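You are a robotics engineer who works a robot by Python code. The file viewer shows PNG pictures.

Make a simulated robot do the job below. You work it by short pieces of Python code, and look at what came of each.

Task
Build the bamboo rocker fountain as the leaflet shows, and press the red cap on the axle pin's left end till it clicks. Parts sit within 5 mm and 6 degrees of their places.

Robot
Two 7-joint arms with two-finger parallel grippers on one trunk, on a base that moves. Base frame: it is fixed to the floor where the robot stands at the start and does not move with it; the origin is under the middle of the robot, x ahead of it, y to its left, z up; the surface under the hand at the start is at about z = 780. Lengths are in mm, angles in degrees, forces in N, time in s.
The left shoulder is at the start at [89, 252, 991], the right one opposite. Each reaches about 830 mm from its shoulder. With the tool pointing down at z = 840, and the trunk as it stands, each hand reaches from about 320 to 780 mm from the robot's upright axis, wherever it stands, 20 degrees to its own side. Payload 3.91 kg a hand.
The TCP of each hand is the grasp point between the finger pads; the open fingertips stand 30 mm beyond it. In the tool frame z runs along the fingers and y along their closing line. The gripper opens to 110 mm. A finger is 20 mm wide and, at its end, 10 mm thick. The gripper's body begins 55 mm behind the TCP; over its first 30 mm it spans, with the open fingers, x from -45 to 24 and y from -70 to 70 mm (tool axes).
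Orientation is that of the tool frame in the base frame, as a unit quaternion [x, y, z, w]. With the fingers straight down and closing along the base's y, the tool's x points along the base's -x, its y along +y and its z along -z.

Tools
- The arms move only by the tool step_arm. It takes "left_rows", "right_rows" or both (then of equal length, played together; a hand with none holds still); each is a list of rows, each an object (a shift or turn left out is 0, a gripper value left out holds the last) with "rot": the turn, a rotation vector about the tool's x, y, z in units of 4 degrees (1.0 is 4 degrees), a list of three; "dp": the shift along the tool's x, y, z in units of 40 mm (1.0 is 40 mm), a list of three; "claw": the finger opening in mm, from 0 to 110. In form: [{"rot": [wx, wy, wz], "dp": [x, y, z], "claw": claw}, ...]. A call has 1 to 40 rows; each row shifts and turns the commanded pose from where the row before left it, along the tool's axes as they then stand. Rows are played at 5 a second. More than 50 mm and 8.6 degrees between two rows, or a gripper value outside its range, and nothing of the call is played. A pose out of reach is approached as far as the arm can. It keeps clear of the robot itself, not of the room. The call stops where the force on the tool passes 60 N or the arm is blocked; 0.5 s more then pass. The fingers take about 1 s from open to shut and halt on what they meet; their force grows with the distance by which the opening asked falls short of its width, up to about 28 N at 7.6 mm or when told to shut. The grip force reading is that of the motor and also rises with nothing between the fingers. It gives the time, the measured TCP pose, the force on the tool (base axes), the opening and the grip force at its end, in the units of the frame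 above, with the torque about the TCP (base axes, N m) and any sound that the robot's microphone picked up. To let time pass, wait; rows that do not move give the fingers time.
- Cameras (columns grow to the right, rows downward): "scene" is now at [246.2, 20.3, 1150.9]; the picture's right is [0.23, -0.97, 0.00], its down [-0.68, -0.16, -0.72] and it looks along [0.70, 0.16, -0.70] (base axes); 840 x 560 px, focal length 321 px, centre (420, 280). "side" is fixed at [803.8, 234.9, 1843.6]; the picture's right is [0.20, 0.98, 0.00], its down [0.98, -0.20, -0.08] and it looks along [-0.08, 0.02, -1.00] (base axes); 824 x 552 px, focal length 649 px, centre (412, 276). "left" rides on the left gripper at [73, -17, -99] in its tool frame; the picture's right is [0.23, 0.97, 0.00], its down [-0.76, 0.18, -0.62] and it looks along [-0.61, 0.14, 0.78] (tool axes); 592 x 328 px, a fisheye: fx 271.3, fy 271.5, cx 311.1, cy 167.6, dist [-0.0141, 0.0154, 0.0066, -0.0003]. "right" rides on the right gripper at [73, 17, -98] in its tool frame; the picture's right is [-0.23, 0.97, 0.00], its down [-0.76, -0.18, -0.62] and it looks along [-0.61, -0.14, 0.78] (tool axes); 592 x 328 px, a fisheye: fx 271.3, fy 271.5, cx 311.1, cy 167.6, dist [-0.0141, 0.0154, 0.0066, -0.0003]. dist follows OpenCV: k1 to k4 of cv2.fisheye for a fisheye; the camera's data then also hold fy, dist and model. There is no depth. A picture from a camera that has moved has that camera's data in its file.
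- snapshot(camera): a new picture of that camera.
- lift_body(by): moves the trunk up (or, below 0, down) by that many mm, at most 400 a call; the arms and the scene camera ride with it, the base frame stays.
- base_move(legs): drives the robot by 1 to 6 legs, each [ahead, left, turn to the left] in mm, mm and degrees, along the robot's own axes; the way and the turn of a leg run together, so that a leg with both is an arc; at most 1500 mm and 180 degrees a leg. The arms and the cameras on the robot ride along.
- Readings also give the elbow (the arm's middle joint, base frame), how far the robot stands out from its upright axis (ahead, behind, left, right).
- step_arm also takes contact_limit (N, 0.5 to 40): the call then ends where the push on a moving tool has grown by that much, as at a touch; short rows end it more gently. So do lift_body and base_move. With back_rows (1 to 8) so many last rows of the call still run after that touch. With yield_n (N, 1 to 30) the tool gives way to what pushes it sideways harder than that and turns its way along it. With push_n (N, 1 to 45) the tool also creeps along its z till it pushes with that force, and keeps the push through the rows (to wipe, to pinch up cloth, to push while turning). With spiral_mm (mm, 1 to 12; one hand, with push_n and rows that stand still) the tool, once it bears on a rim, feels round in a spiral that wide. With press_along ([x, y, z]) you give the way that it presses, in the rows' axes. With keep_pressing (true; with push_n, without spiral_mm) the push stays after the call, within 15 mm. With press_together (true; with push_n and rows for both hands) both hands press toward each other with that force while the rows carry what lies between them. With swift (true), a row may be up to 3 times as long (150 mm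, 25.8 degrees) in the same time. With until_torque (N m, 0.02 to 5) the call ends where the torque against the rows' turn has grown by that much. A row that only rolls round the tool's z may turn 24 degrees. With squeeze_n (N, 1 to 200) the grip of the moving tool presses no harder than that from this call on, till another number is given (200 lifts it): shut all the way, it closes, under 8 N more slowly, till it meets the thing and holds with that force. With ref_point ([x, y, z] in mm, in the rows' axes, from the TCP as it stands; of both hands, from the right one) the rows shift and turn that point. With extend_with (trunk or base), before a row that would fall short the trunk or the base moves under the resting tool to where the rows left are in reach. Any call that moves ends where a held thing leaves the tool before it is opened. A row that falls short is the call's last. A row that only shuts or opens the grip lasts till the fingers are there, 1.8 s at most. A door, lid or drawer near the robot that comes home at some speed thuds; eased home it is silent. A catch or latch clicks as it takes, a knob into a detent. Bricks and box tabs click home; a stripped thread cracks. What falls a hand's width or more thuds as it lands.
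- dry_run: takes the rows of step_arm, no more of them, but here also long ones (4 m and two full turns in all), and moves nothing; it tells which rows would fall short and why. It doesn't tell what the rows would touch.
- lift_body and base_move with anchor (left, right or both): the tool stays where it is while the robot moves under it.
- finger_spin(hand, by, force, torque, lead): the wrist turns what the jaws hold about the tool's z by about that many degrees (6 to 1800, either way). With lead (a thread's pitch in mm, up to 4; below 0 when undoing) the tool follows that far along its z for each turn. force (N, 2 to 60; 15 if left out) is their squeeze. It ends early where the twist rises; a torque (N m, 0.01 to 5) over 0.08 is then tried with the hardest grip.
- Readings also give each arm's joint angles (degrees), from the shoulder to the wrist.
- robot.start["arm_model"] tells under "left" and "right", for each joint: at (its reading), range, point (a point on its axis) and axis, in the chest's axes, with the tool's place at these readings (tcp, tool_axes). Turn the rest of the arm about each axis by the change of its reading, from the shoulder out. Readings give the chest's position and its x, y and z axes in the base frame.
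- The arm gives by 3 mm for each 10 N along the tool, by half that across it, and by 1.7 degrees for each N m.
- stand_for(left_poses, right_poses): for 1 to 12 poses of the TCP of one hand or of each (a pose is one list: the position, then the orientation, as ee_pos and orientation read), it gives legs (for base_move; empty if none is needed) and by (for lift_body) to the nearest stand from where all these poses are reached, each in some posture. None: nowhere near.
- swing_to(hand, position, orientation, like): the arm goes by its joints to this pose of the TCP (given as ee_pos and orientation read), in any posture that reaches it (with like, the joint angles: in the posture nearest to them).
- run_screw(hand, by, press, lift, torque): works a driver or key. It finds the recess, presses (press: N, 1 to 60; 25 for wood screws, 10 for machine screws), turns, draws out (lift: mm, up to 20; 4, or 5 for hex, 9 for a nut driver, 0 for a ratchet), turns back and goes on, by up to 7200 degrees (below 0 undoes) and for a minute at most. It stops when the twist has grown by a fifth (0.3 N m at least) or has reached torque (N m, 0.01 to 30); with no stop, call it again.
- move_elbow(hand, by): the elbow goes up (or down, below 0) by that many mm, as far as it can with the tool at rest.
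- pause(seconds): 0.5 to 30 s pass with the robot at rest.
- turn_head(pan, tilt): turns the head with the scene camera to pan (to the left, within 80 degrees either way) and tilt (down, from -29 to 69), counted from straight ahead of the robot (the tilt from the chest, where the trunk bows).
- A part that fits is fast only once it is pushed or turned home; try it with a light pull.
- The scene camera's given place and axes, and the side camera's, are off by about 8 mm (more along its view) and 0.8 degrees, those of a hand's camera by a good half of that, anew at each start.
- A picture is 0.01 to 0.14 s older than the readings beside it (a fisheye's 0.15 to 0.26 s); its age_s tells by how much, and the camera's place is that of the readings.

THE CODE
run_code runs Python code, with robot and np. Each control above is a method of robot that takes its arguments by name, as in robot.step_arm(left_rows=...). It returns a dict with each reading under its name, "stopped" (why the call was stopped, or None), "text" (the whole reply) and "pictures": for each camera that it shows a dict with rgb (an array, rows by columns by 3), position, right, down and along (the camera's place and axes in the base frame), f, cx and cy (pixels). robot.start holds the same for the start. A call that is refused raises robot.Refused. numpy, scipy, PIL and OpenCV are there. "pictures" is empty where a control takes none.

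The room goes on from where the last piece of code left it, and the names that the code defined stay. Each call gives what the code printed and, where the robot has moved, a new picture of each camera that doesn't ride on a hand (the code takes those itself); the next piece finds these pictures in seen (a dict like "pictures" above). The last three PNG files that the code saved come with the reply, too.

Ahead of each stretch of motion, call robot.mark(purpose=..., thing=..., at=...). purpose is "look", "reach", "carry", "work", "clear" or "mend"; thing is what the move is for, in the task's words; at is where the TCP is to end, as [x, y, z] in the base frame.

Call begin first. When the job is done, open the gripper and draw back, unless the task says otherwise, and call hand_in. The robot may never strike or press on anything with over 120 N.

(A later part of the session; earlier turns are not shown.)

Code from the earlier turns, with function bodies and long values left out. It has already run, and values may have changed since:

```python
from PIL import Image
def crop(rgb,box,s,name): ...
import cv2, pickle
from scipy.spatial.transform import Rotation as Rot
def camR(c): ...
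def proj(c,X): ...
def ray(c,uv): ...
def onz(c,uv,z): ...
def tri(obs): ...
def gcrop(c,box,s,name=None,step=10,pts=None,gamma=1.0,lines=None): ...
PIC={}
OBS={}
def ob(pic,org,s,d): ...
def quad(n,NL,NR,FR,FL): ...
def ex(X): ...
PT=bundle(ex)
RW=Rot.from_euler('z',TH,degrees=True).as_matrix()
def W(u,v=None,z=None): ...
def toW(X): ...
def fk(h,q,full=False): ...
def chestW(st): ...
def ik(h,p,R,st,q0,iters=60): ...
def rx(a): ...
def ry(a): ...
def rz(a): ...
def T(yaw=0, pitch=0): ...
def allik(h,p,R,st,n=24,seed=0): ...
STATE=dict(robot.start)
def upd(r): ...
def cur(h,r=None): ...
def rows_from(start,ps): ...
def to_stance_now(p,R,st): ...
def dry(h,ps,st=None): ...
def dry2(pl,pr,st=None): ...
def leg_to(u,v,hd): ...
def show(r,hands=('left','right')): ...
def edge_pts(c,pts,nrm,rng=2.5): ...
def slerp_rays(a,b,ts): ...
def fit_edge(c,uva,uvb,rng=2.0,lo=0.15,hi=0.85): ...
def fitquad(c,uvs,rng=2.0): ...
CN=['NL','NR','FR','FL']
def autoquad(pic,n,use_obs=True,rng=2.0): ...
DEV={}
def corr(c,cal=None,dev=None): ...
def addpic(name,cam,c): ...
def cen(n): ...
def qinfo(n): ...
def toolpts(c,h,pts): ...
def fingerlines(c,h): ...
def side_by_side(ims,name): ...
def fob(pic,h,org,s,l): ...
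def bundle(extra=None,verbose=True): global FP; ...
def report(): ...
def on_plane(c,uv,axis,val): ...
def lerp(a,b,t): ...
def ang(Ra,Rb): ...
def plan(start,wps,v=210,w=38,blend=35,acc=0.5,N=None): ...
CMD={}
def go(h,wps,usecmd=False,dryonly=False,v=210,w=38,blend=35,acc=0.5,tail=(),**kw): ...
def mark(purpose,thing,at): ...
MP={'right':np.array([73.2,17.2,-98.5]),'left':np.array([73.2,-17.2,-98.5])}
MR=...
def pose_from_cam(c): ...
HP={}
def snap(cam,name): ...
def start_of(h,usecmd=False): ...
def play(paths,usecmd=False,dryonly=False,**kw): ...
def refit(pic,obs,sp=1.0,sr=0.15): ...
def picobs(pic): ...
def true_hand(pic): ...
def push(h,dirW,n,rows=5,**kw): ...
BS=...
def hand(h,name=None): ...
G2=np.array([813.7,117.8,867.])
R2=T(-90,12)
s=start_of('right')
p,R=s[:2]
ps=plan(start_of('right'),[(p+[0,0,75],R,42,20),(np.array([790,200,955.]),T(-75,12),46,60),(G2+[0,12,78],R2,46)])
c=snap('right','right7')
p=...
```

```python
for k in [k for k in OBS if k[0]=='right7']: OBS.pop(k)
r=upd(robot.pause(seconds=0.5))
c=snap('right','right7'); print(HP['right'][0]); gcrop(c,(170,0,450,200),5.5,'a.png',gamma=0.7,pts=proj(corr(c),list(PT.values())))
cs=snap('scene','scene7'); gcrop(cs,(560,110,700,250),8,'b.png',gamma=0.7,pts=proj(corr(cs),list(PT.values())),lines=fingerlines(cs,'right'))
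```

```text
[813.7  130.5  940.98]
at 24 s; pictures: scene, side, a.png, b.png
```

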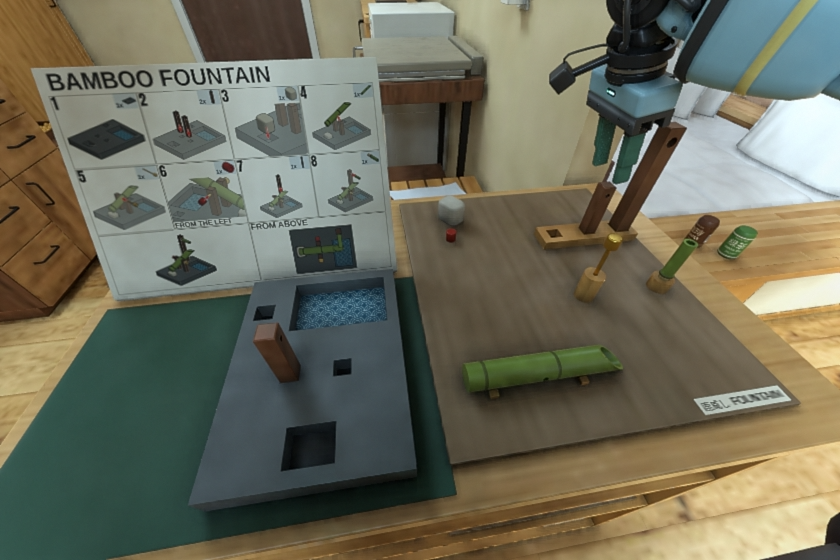

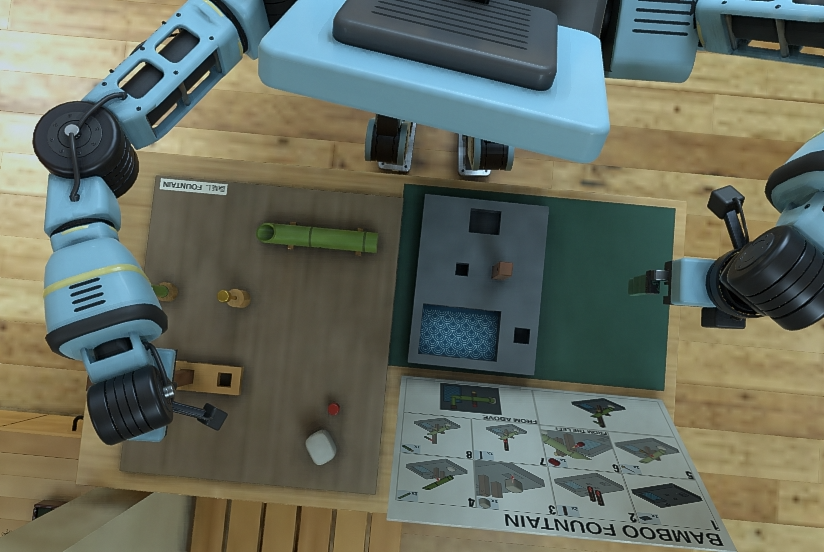

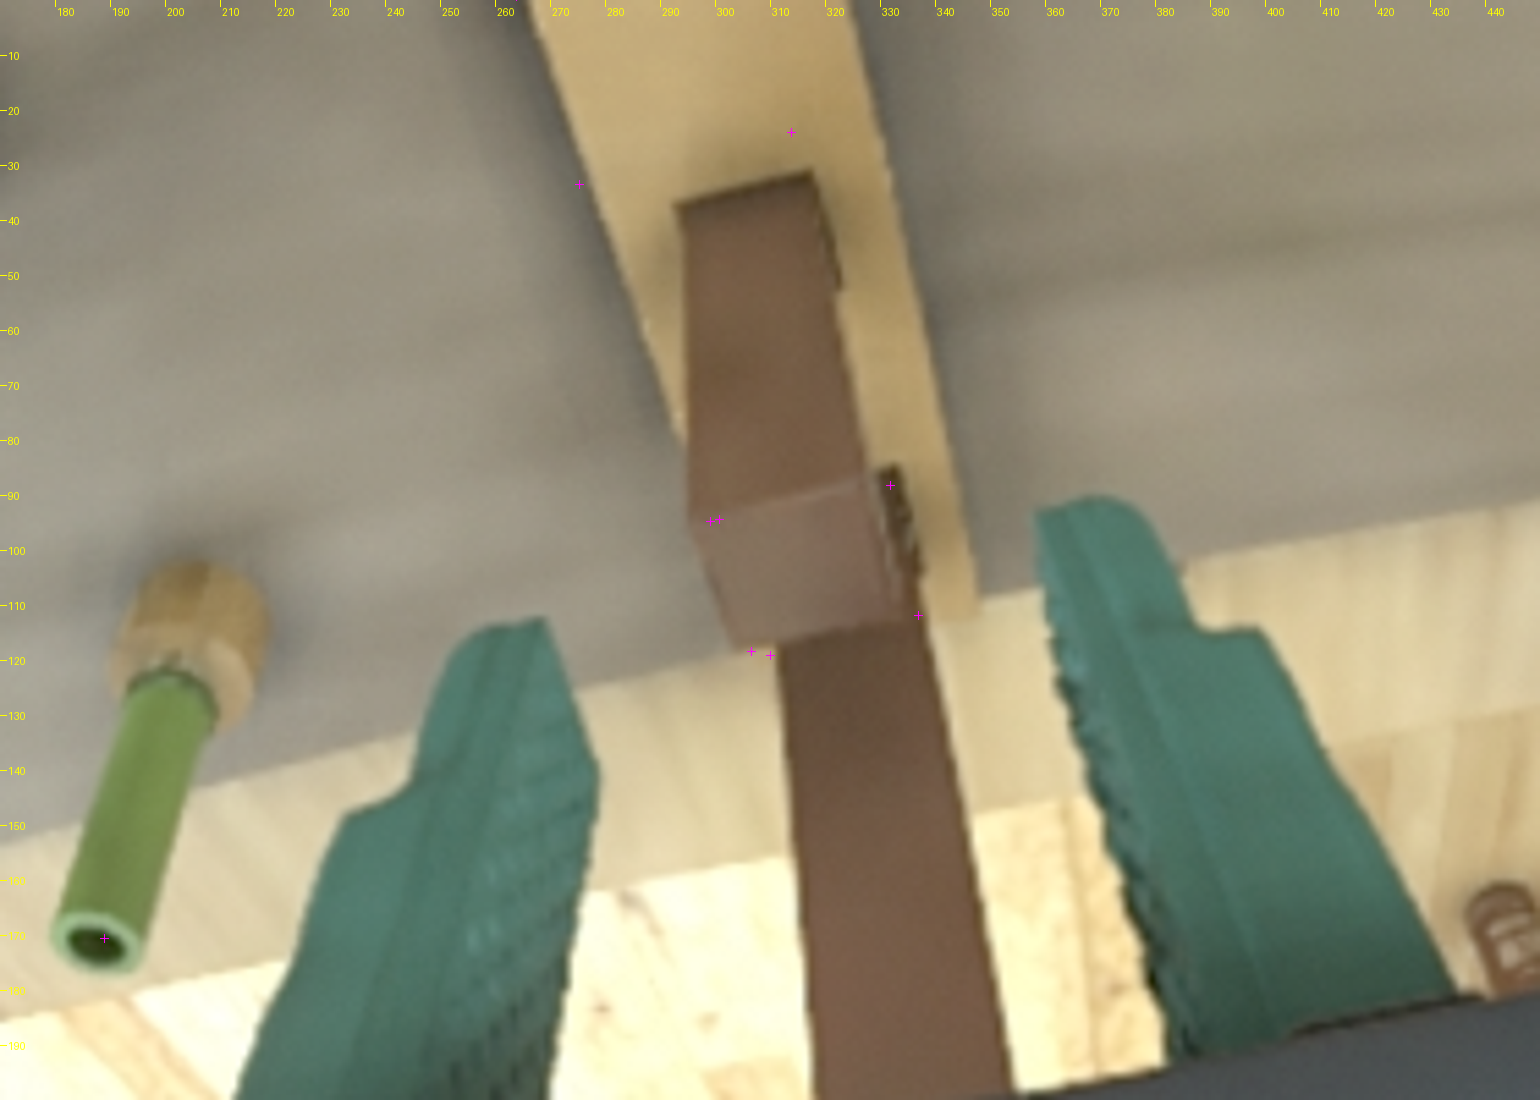

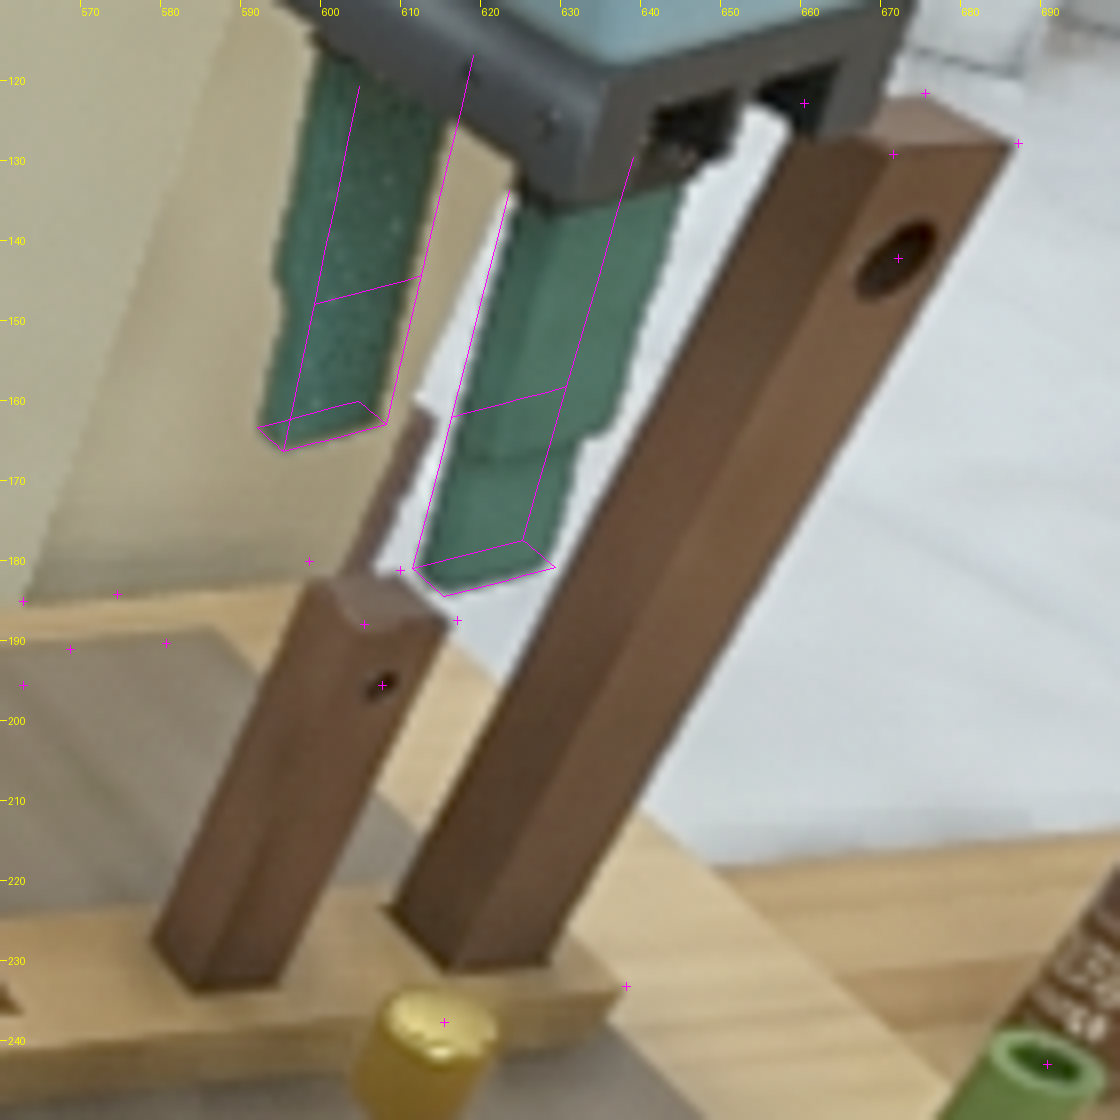

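```python
ob('right7',(170,0),5.5,{**quad('p2',(688,519),(731,650),(903,621),(872,481)),'spoutTop':(97,943)})
ob('scene7',(560,110),8,{'p2Hole':(381,686),'tallHole':(896,260),'pinTop':(440,1023),'spoutTop':(1047,1062),**quad('tall',(892,153),(1016,143),(921,94),None)})
for k in [k for k in OBS if k[0]=='right4']: OBS.pop(k)
bundle(ex); report(); print(DEV['right7'])
```

```text
rms 0.6555960929606058 FP [-0.13  0.68 -0.31] fres [-0.4 -0.2 -0.2 -1.1 -0.3  0.6  0.7 -1.5  1.1 -0.4  0.1  1.  -0.5 -0.5 -0.2  0.5  0.2  0.8  1.3  0.2  0.8  0.3 -0.2  0.8  0.1  1.6 -0.2  0.3]
scene [ 0.83  4.33 -0.78  0.32  0.06  0.07] sd [0.63 0.79 0.81 0.09 0.08 0.08]
side [-1.52 -2.72  5.65 -0.25  0.11  0.17] sd [2.2  2.12 1.07 0.12 0.12 0.06]
left [ 3.06 -3.24 -4.95  0.21 -0.01  0.03] sd [0.41 0.61 0.87 0.13 0.11 0.09]
right [-2.23  4.63  5.21 -0.02 -0.36  0.29] sd [0.29 0.55 0.71 0.11 0.09 0.08]
sd of slNL [0.57 0.41 0.87]
base [621.09 563.06 810.5 ] size 269.1 x 199.7 yaw -0.10 -0.15
pk [521.23 563.57 810.54] size 38.8 x 48.9 yaw 0.02 -0.26
sl [601.02 592.35 810.55] size 20.5 x 20.2 yaw 0.87 -0.65
sr [600.87 534.4  810.57] size 20.3 x 20.3 yaw -0.06 -0.71
st [696.16 638.1  810.57] size 24.0 x 24.2 yaw 0.43 -0.37
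p1 [812.61 177.91 889.79] size 19.4 x 19.8 yaw -0.56 0.70
p2 [813.81 117.66 889.65] size 19.8 x 19.6 yaw -0.31 -0.65
tall [813.75  57.85 975.09] size 22.9 x 23.2 yaw 0.19 0.64
p1Hole [812.11 188.34 877.28]
p2Hole [803.2  117.91 876.3 ]
tallHole [801.86  57.51 956.48]
pinTop [682.97 186.62 894.62]
pinHold [682.92 186.49 830.84]
spoutTop [684.01  66.39 871.77]
capTop [841.28 354.53 803.39]
stoneTop [899.69 342.76 825.1 ]
tubeHole [556.59 306.17 803.59]
matNR [466.33 428.03 780.04]
rackNL [790.57 202.71 802.71]
labNL [498.43 140.11 786.13]
[ 0.52 -0.11  0.33  0.03  0.06 -0.  ]
at 24 s; pictures: none, as the robot has not moved
```

```python
G2=np.array([813.8,117.7,868.])
mark('reach','second short post',G2)
r=go('right',[(G2+[0,2,42],R2,46),(G2,R2,46)],v=120,tail=[0,None,None])
c=snap('right','right8'); gcrop(c,(190,0,450,220),5,'a.png',gamma=0.7,pts=proj(corr(c),list(PT.values())))
```

```text
right n 9 at [813.94 116.15 866.63] err [ 0.14 -1.55 -1.37] rot [-0.04  0.24 -0.01] reading-cam [ 0.75 -0.55  1.27]
t 26.6 stopped: None
right W [814.69 115.61 867.9 ] z [-0.005, -0.209, -0.978] y [1.0, -0.0, -0.005] F [ 0.6 -0.3  0.8] Tq [-0.02  0.02  0.  ] w 19.8 gf 27.8 
   q [137.7, 41.7, -98.8, 67.9, -92.4, 97.8, -63.5] elbow [ 530.   41. 1038.]
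   right joints allow a turn about the tool's z of [230.0, -100.0]
at 27 s; pictures: scene, side, a.png
```

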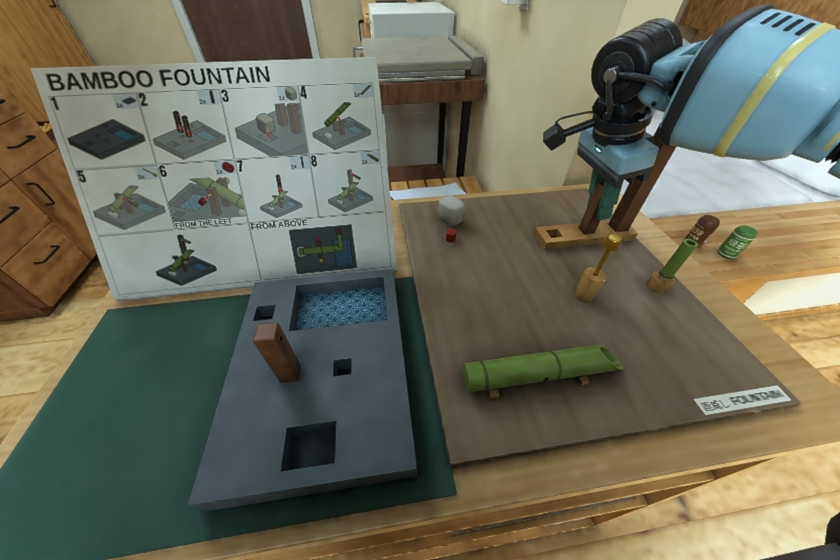

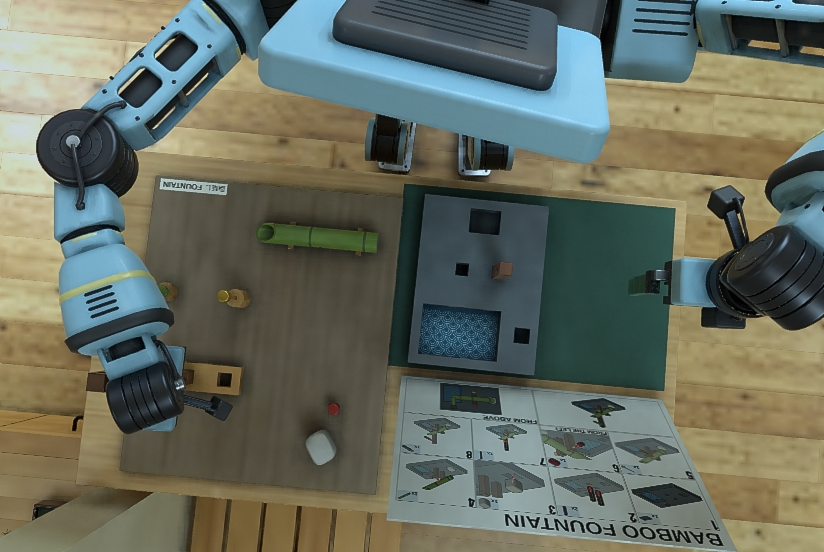

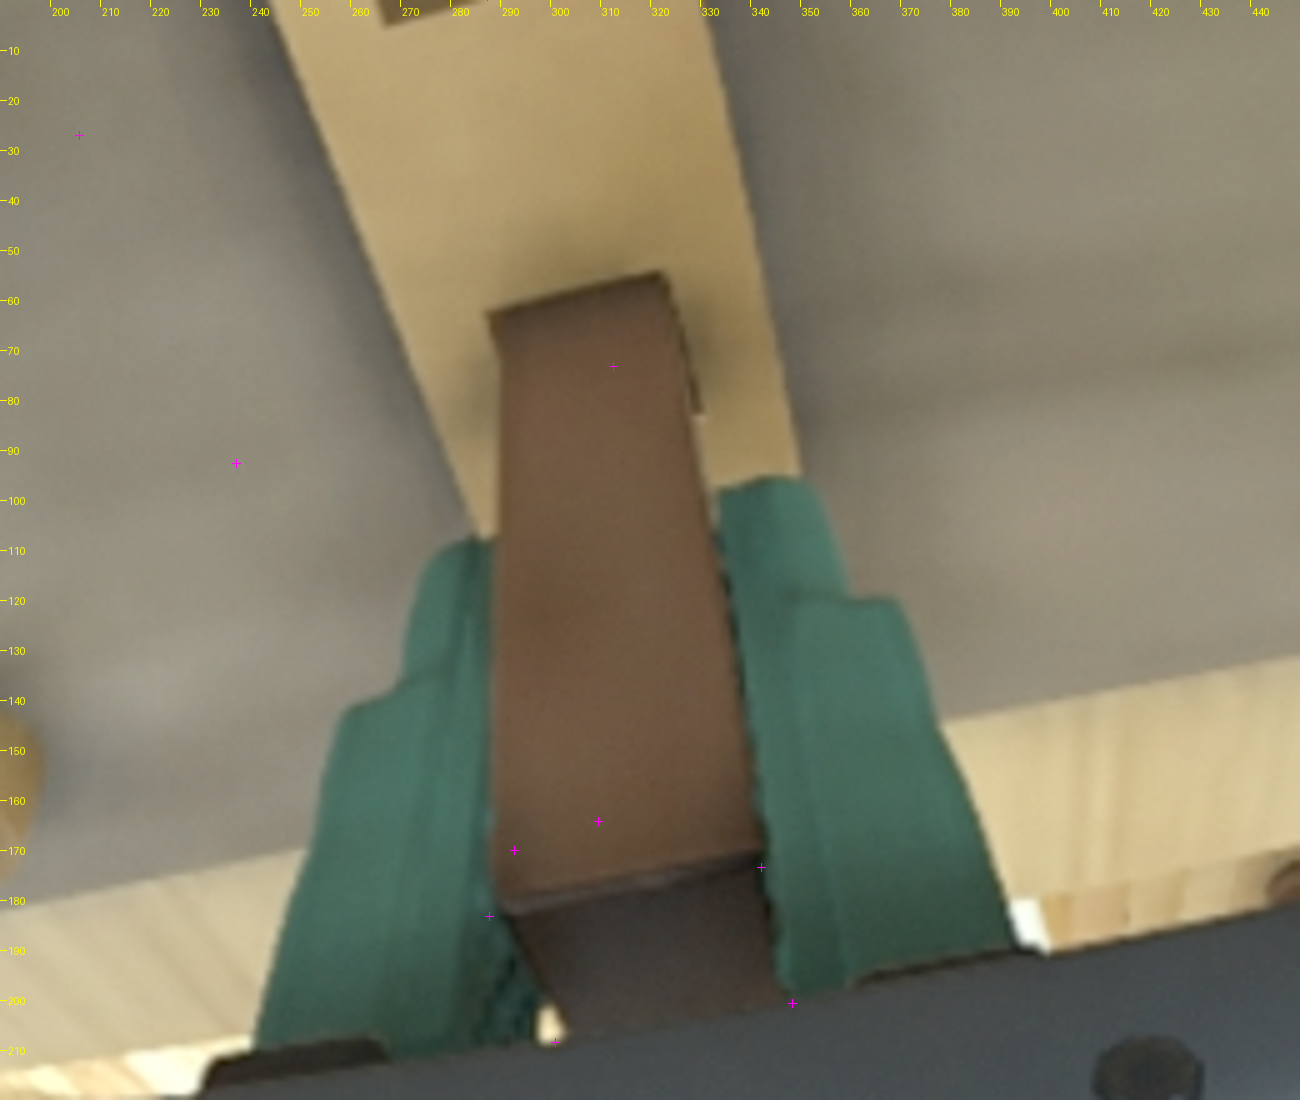

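```python
p0,Rg=HP['right']
wps=[(p0+[0,0,48],Rg,0,15),(np.array([615,520,925.]),T(-3,12),0,25),(np.array([602.4,534.3,897.]),T(-0.1,12),0)]
go('right',wps,dryonly=True)
mark('carry','second short post',(602.4,534.3,868))
r=go('right',wps,tail=[None]*3)
c=snap('right','right9'); cs=snap('scene','scene9')
gcrop(c,(190,0,450,200),6,'a.png',gamma=0.7,pts=proj(corr(c),list(PT.values())))
gcrop(cs,(240,290,400,440),7,'b.png',gamma=0.7,pts=proj(corr(cs),list(PT.values())))
```

```text
16 rows: every row is in reach
right n 19 at [601.21 534.38 898.25] err [-1.19  0.08  1.25] rot [ 0.26 -0.42  0.07] reading-cam [ 1.9  -0.75  0.05]
t 30.5 stopped: None
right W [603.11 533.63 898.3 ] z [0.214, 0.004, -0.977] y [0.002, 1.0, 0.005] F [ 0.7  0.  -0.2] Tq [ 0.02  0.03 -0.01] w 19.8 gf 27.8 
   q [141.1, 7.9, -88.1, 105.2, -87.0, 91.7, -80.8] elbow [ 581.  227. 1076.]
   right joints allow a turn about the tool's z of [260.0, -90.0]
at 31 s; pictures: scene, side, a.png, b.png
```

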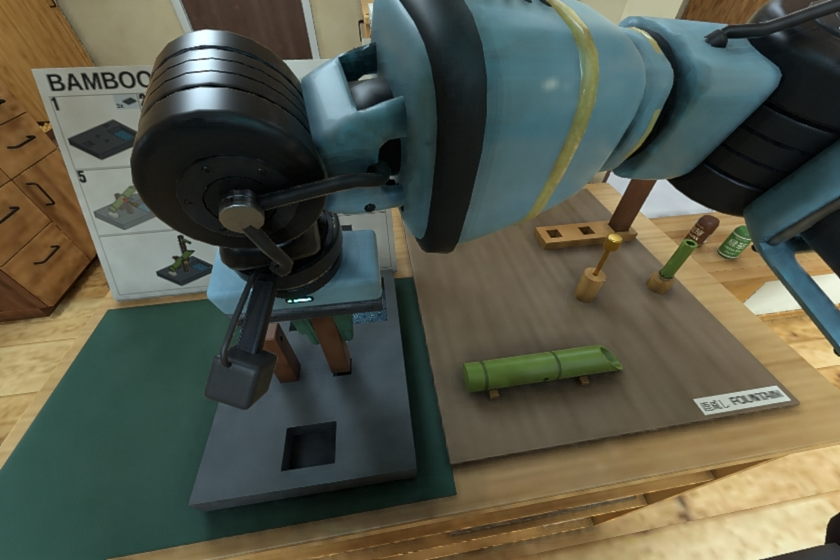

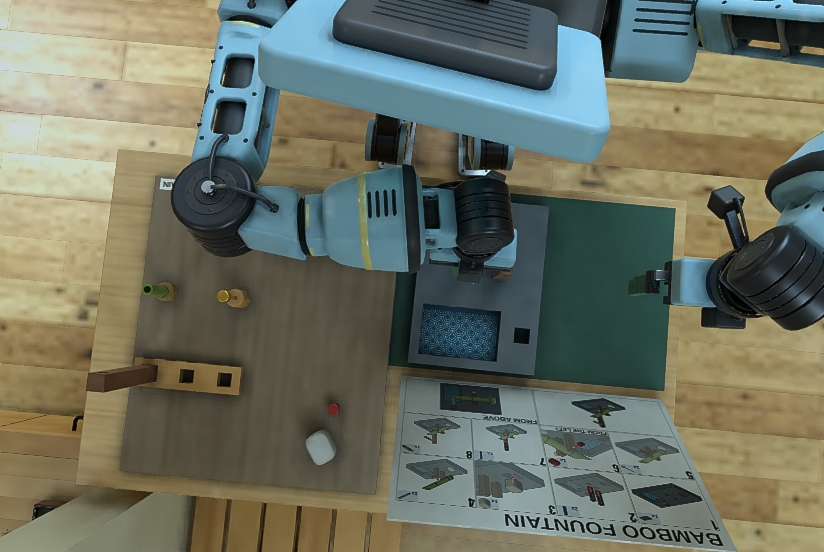

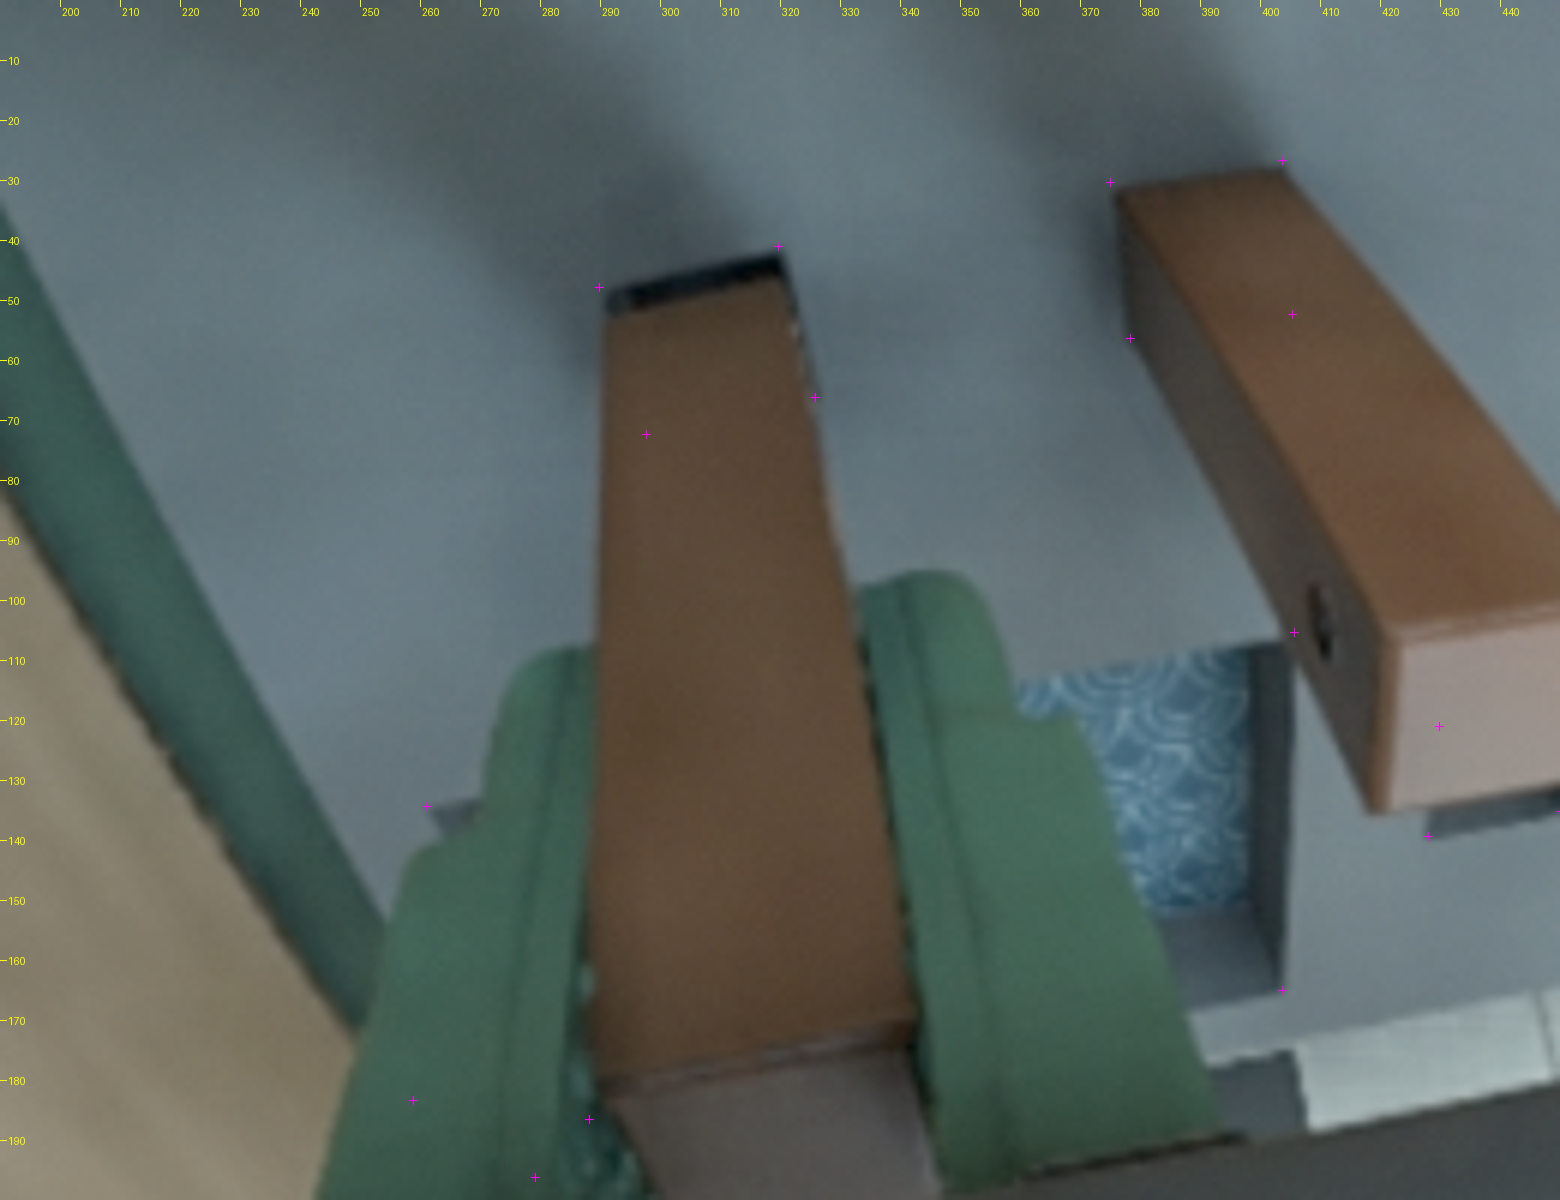

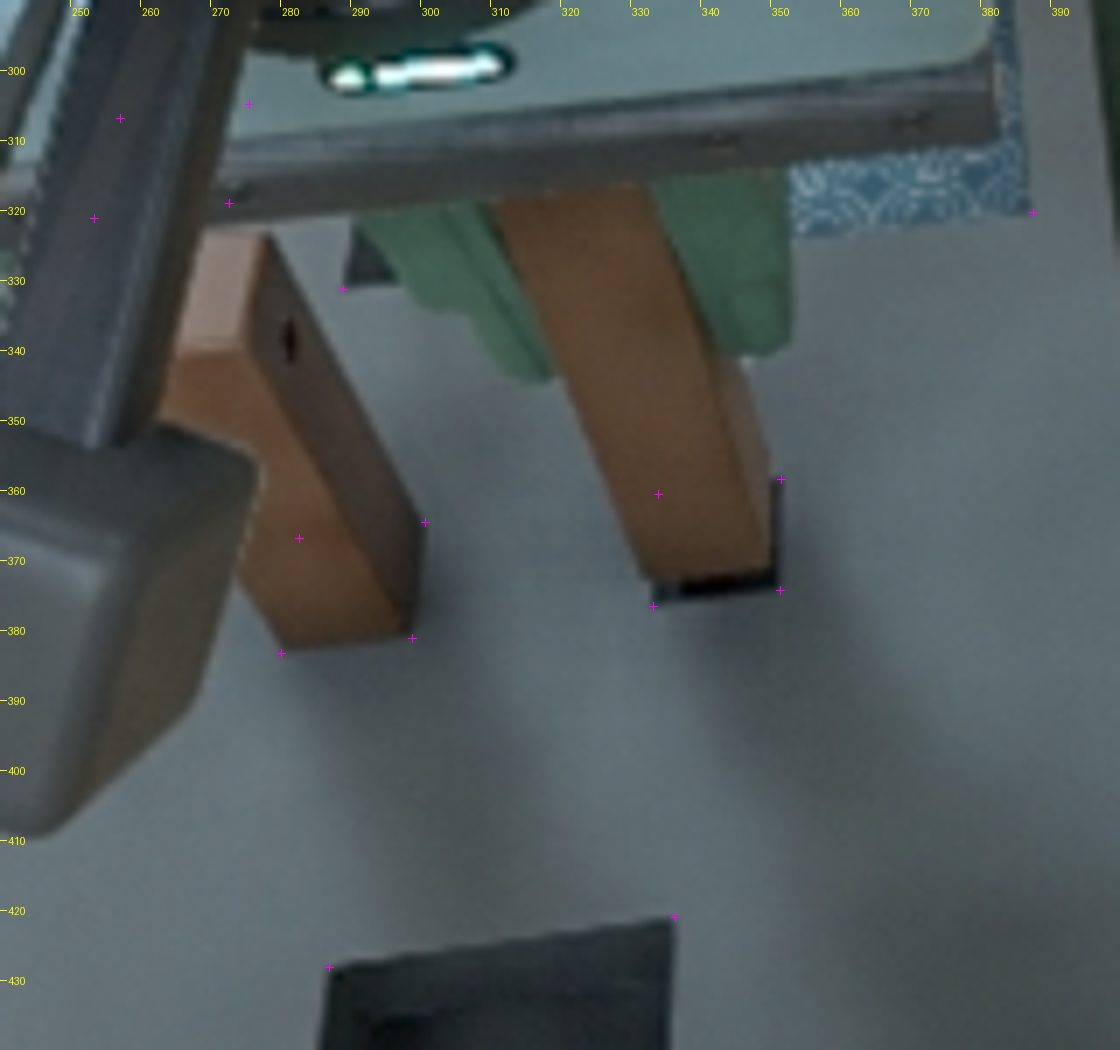

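```python
ob('right9',(190,0),6,{'srNR':(603,293),'srNL':(782,251),'slNR':(1115,188),'slNL':(1286,165),'pondNR':(426,809),'pondFL':(1286,994),'stFR':(1429,839)})
refit('right9',picobs('right9'),0.6,0.12)
ob('scene9',(240,290),7,{'srNL':(651,604),'srNR':(779,589),'srFR':(781,479),'slNL':(281,654),'pkFL':(331,967),'pkFR':(675,918),'pondNR':(1031,212)})
refit('scene9',picobs('scene9'),0.6,0.12)
a=corr(PIC['right9']); b=corr(PIC['scene9'])
for u1,u2 in [((606,319),(646,583)),((785,275),(770,568))]:
    u1=(190+u1[0]/6,u1[1]/6); u2=(240+u2[0]/7,290+u2[1]/7)
    X,e=tri([(a,u1),(b,u2)]); print(toW(X),e,on_plane(a,u1,2,820),on_plane(b,u2,2,820))
print(true_hand('right9')[0],toW(PT['srNL']),toW(PT['srNR']))
X,e=tri([(a,(190+1321/6,622/6)),(b,(240+290/7,290+340/7))]); print('left post hole',toW(X),e)
```

```text
right9 dev W [-0.38 -0.25 -0.4 ] rot [ 0.01  0.01 -0.04] rms px 0.2197616992323793
scene9 dev W [-0.07 -0.04  0.1 ] rot [-0.02  0.03  0.04] rms px 0.14040160569360086
[563.83 532.58 869.44] [array([-0. , -4.9]), array([ 0.4, -2.4])] [589.62 525.   820.  ] [589.55 543.65 820.  ]
[637.79 540.78 726.87] [array([-1. ,  4.1]), array([-1.2,  3.1])] [589.39 544.43 820.  ] [589.34 524.36 820.  ]
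[600.81 534.16 897.82] [590.81 544.54 810.45] [590.59 524.27 810.63]
left post hole [603.79 583.44 874.95] [array([0.2, 0.1]), array([0.1, 0. ])]
at 31 s; pictures: none, as the robot has not moved
```

```python
p,R=HP['right']; foot=p+[-1.5,0,-78]
Rn=T(-0.1,12); dR=Rn@R.T
pn=foot+[1.3,0,0]+dR@(p-foot)
mark('carry','second short post',(602.4,534.3,868))
r=go('right',[(pn+[0,0,-5],Rn,0,2),(pn+[0,0,-36],Rn,0)],v=24,acc=0.2,contact_limit=12)
c=snap('right','right10'); gcrop(c,(190,0,450,200),5,'a.png',gamma=0.7,pts=proj(corr(c),list(PT.values())))
```

```text
right n 9 at [601.57 534.75 869.13] err [-1.52  0.02  6.9 ] rot [-0.13  0.34  0.15] reading-cam [ 0.67 -0.34  0.77]
t 32.9 stopped: stopped in row 9 (right hand): the force on the tool changed by as much as was asked; the commanded pose now lies on the row's line, as far along as the tool got
right W [602.24 534.41 869.9 ] z [0.202, -0.001, -0.979] y [0.0, 1.0, -0.001] F [-2.4  0.5  1. ] Tq [ 0.02  0.1  -0.04] w 19.8 gf 28.1 
   q [137.9, 7.7, -91.0, 105.3, -89.9, 89.4, -80.5] elbow [ 589.  228. 1065.]
   right joints allow a turn about the tool's z of [250.0, -90.0]
   stopped in row 9 (right hand) the force on the tool changed by as much as was asked; the commanded pose now lies on the row's line, as far along as the tool got
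at 33 s; pictures: scene, side, a.png
```

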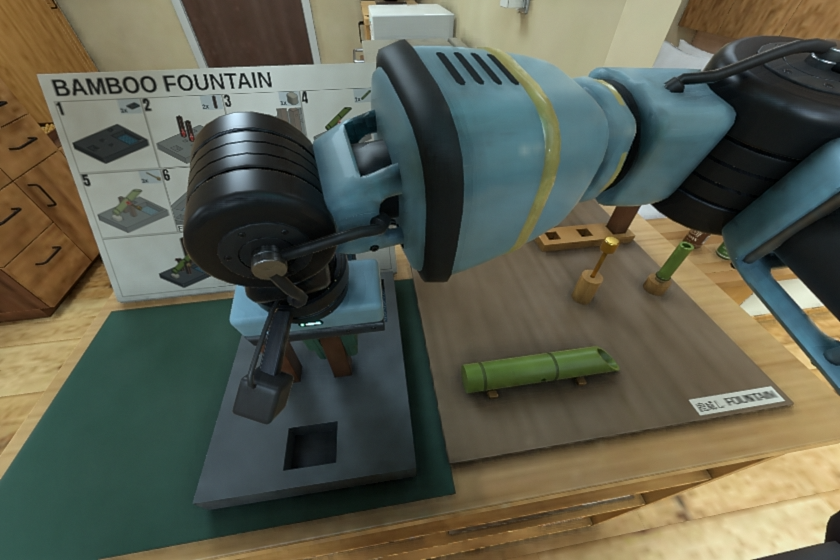

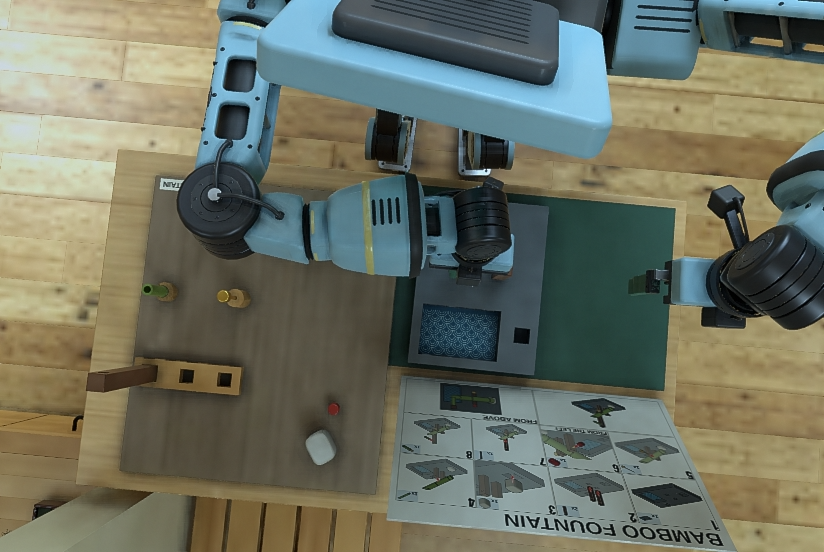

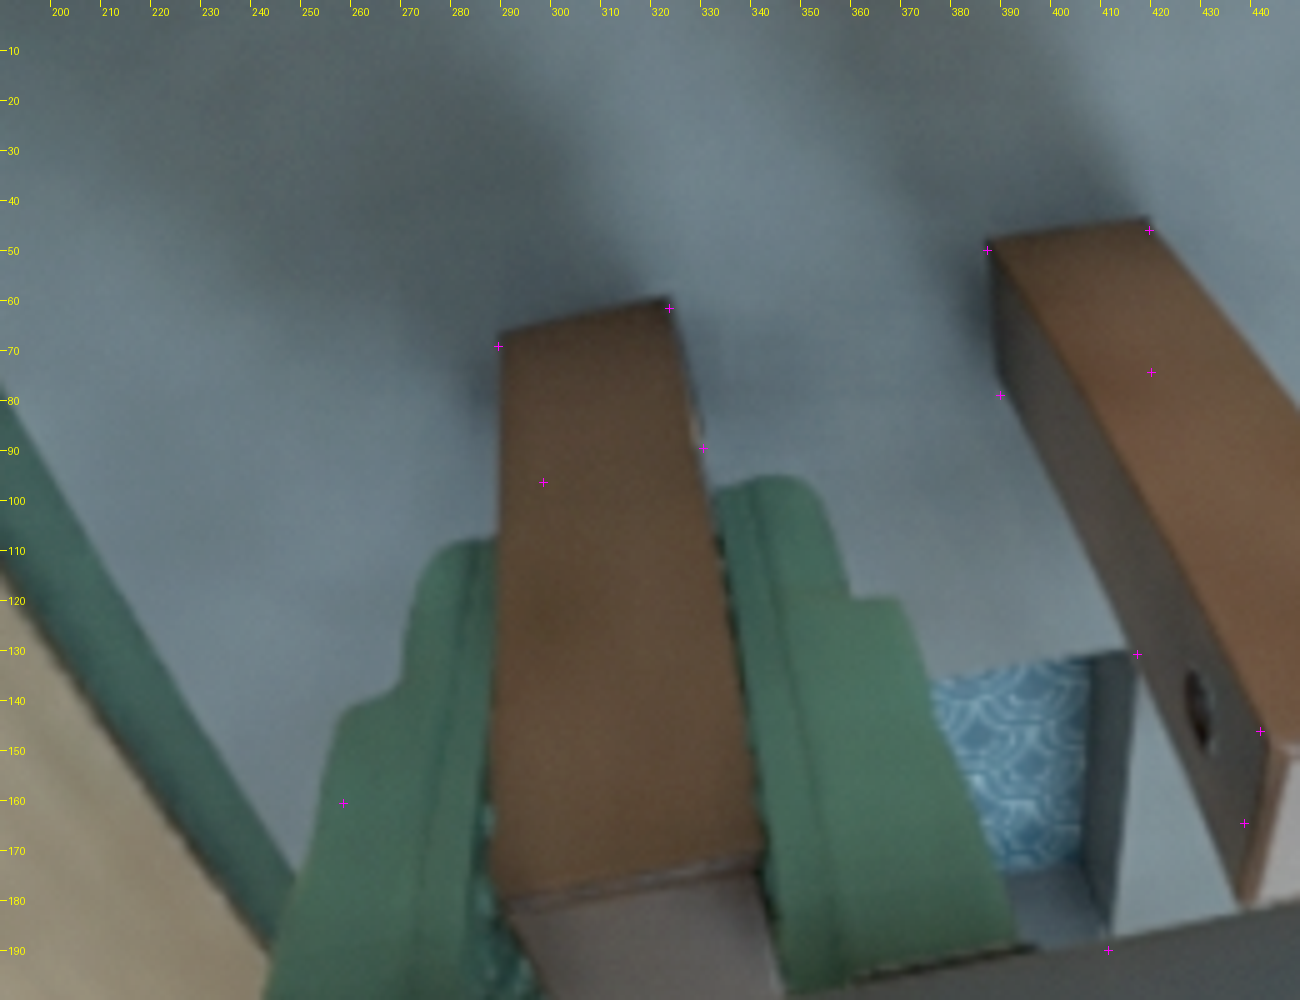

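```python
def ortho(c,z,u0,u1,v0,v1,s=8):
    # top view in W: image up = +u, image left = +v
    us=u1-(np.arange(int((u1-u0)*s))+0.5)/s; vs=v1-(np.arange(int((v1-v0)*s))+0.5)/s
    U,V=np.meshgrid(us,vs,indexing='ij'); X=np.stack([U,V,np.full_like(U,z)],-1).reshape(-1,3)@RW.T
    uv=proj(c,X).reshape(U.shape+(2,)).astype(np.float32)-0.5
    return cv2.remap(c['rgb'],uv[...,0],uv[...,1],cv2.INTER_CUBIC)
cd=snap('side','side10'); o=ortho(corr(cd),825,860,940,303,383,8)
g=o.astype(float)[...,2]; m=(g>0.5*(g[320,320]+np.percentile(g,30))+15).astype(np.uint8)
cnt=max(cv2.findContours(m,cv2.RETR_EXTERNAL,cv2.CHAIN_APPROX_NONE)[0],key=cv2.contourArea); rect=cv2.minAreaRect(cnt); M=cv2.moments(cnt)
print('centre',940-rect[0][1]/8,383-rect[0][0]/8,'size',np.array(rect[1])/8,'ang',rect[2],'moment ang',0.5*np.degrees(np.arctan2(2*M['mu11'],M['mu02']-M['mu20'])))
o2=o.copy(); cv2.drawContours(o2,[cnt],-1,(255,0,255),1); cv2.drawContours(o2,[cv2.boxPoints(rect).astype(int)],-1,(255,255,0),1)
side_by_side([Image.fromarray(o2),Image.fromarray(ortho(corr(PIC['right1']),825,860,940,303,383,8))],'a.png')
```

```text
centre 899.5757179260254 342.99618911743164 size [45.46 33.51] ang 56.689369201660156 moment ang 33.936482563516755
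at 33 s; pictures: a.png
```

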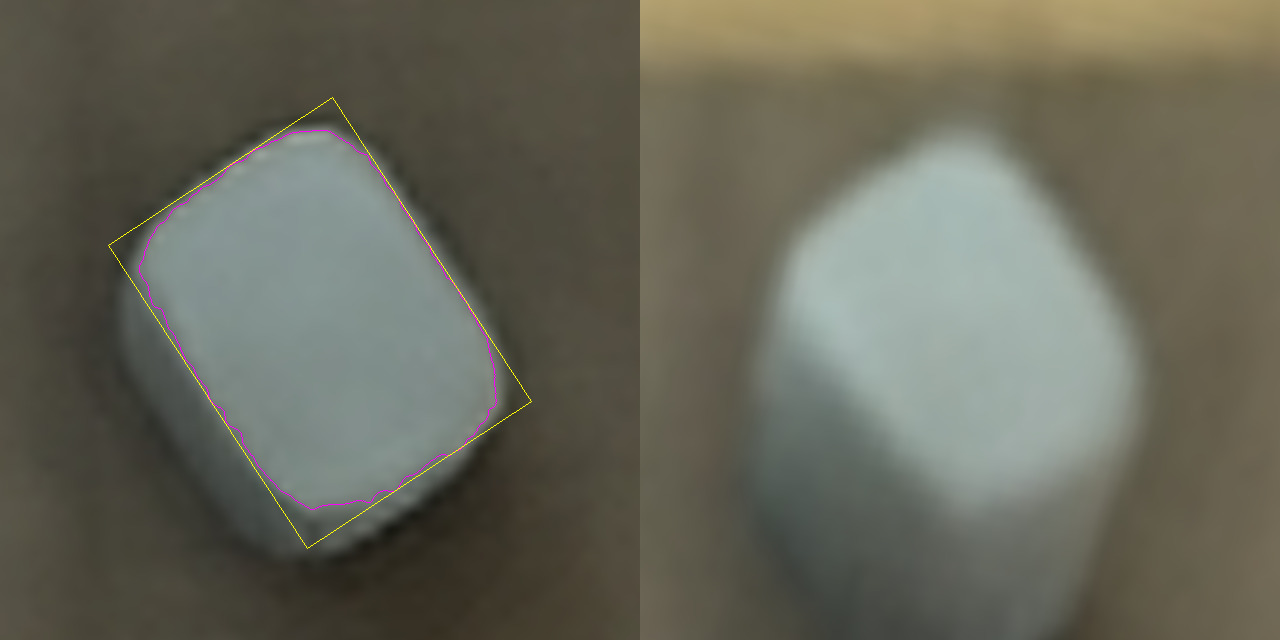

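```python
R3=T(-56.4,18); C3=np.array([899.6,343.0,817.5]); G3=C3-23.5*R3[:,2]; print(G3)
s=start_of('right'); p,R=s[:2]
wps=[(p+[0,0,72],R,40,20),(np.array([850,385,925.]),T(-48,18),72,50),(G3-45*R3[:,2],R3,72)]
play({'right':[(p,R,32.)]+plan((p,R,32.),wps+[(G3,R3,72)])},dryonly=True)
mark('clear','second short post',p+[0,0,70])
r=play({'right':[(p,R,32.)]})
mark('reach','stone',G3)
r=go('right',wps,tail=[None]*3)
c=snap('right','right11'); gcrop(c,(190,0,450,200),5,'a.png',gamma=0.9,pts=proj(corr(c),list(PT.values())))
Image.fromarray(ortho(corr(c),825,860,940,303,383,8)).save('b.png')
```

```text
[895.58 349.05 839.85]
15 rows: every row is in reach
right n 1 at [603.93 535.12 869.5 ] err [2.36 0.37 0.37] rot [-0.03  0.12 -0.16] reading-cam [ 1.48 -0.46  0.6 ]
t 33.4 stopped: None
right W [605.4  534.66 870.1 ] z [0.199, -0.002, -0.98] y [0.002, 1.0, -0.002] F [-0.3  0.3  0.1] Tq [-0.01  0.02  0.01] w 31.5 gf 0.2 
   q [137.8, 7.7, -91.0, 105.2, -89.9, 89.4, -80.7] elbow [ 589.  228. 1065.]
   right joints allow a turn about the tool's z of [250.0, -90.0]
right n 16 at [887.83 359.9  882.54] err [-0.06 -0.73 -0.11] rot [ 0.22 -0.13  0.22] reading-cam [ 1.47 -0.87  1.46]
t 36.9 stopped: None
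right W [889.3  359.03 884.  ] z [0.173, -0.252, -0.952] y [0.83, 0.557, 0.004] F [-0.1  0.8 -1. ] Tq [ 0.03 -0.01  0.01] w 71.7 gf 0.1 
   q [135.3, 2.6, -98.6, 36.3, -95.9, 92.8, -89.6] elbow [ 590.  257. 1044.]
   right joints allow a turn about the tool's z of [260.0, -80.0]
at 37 s; pictures: scene, side, a.png, b.png
```

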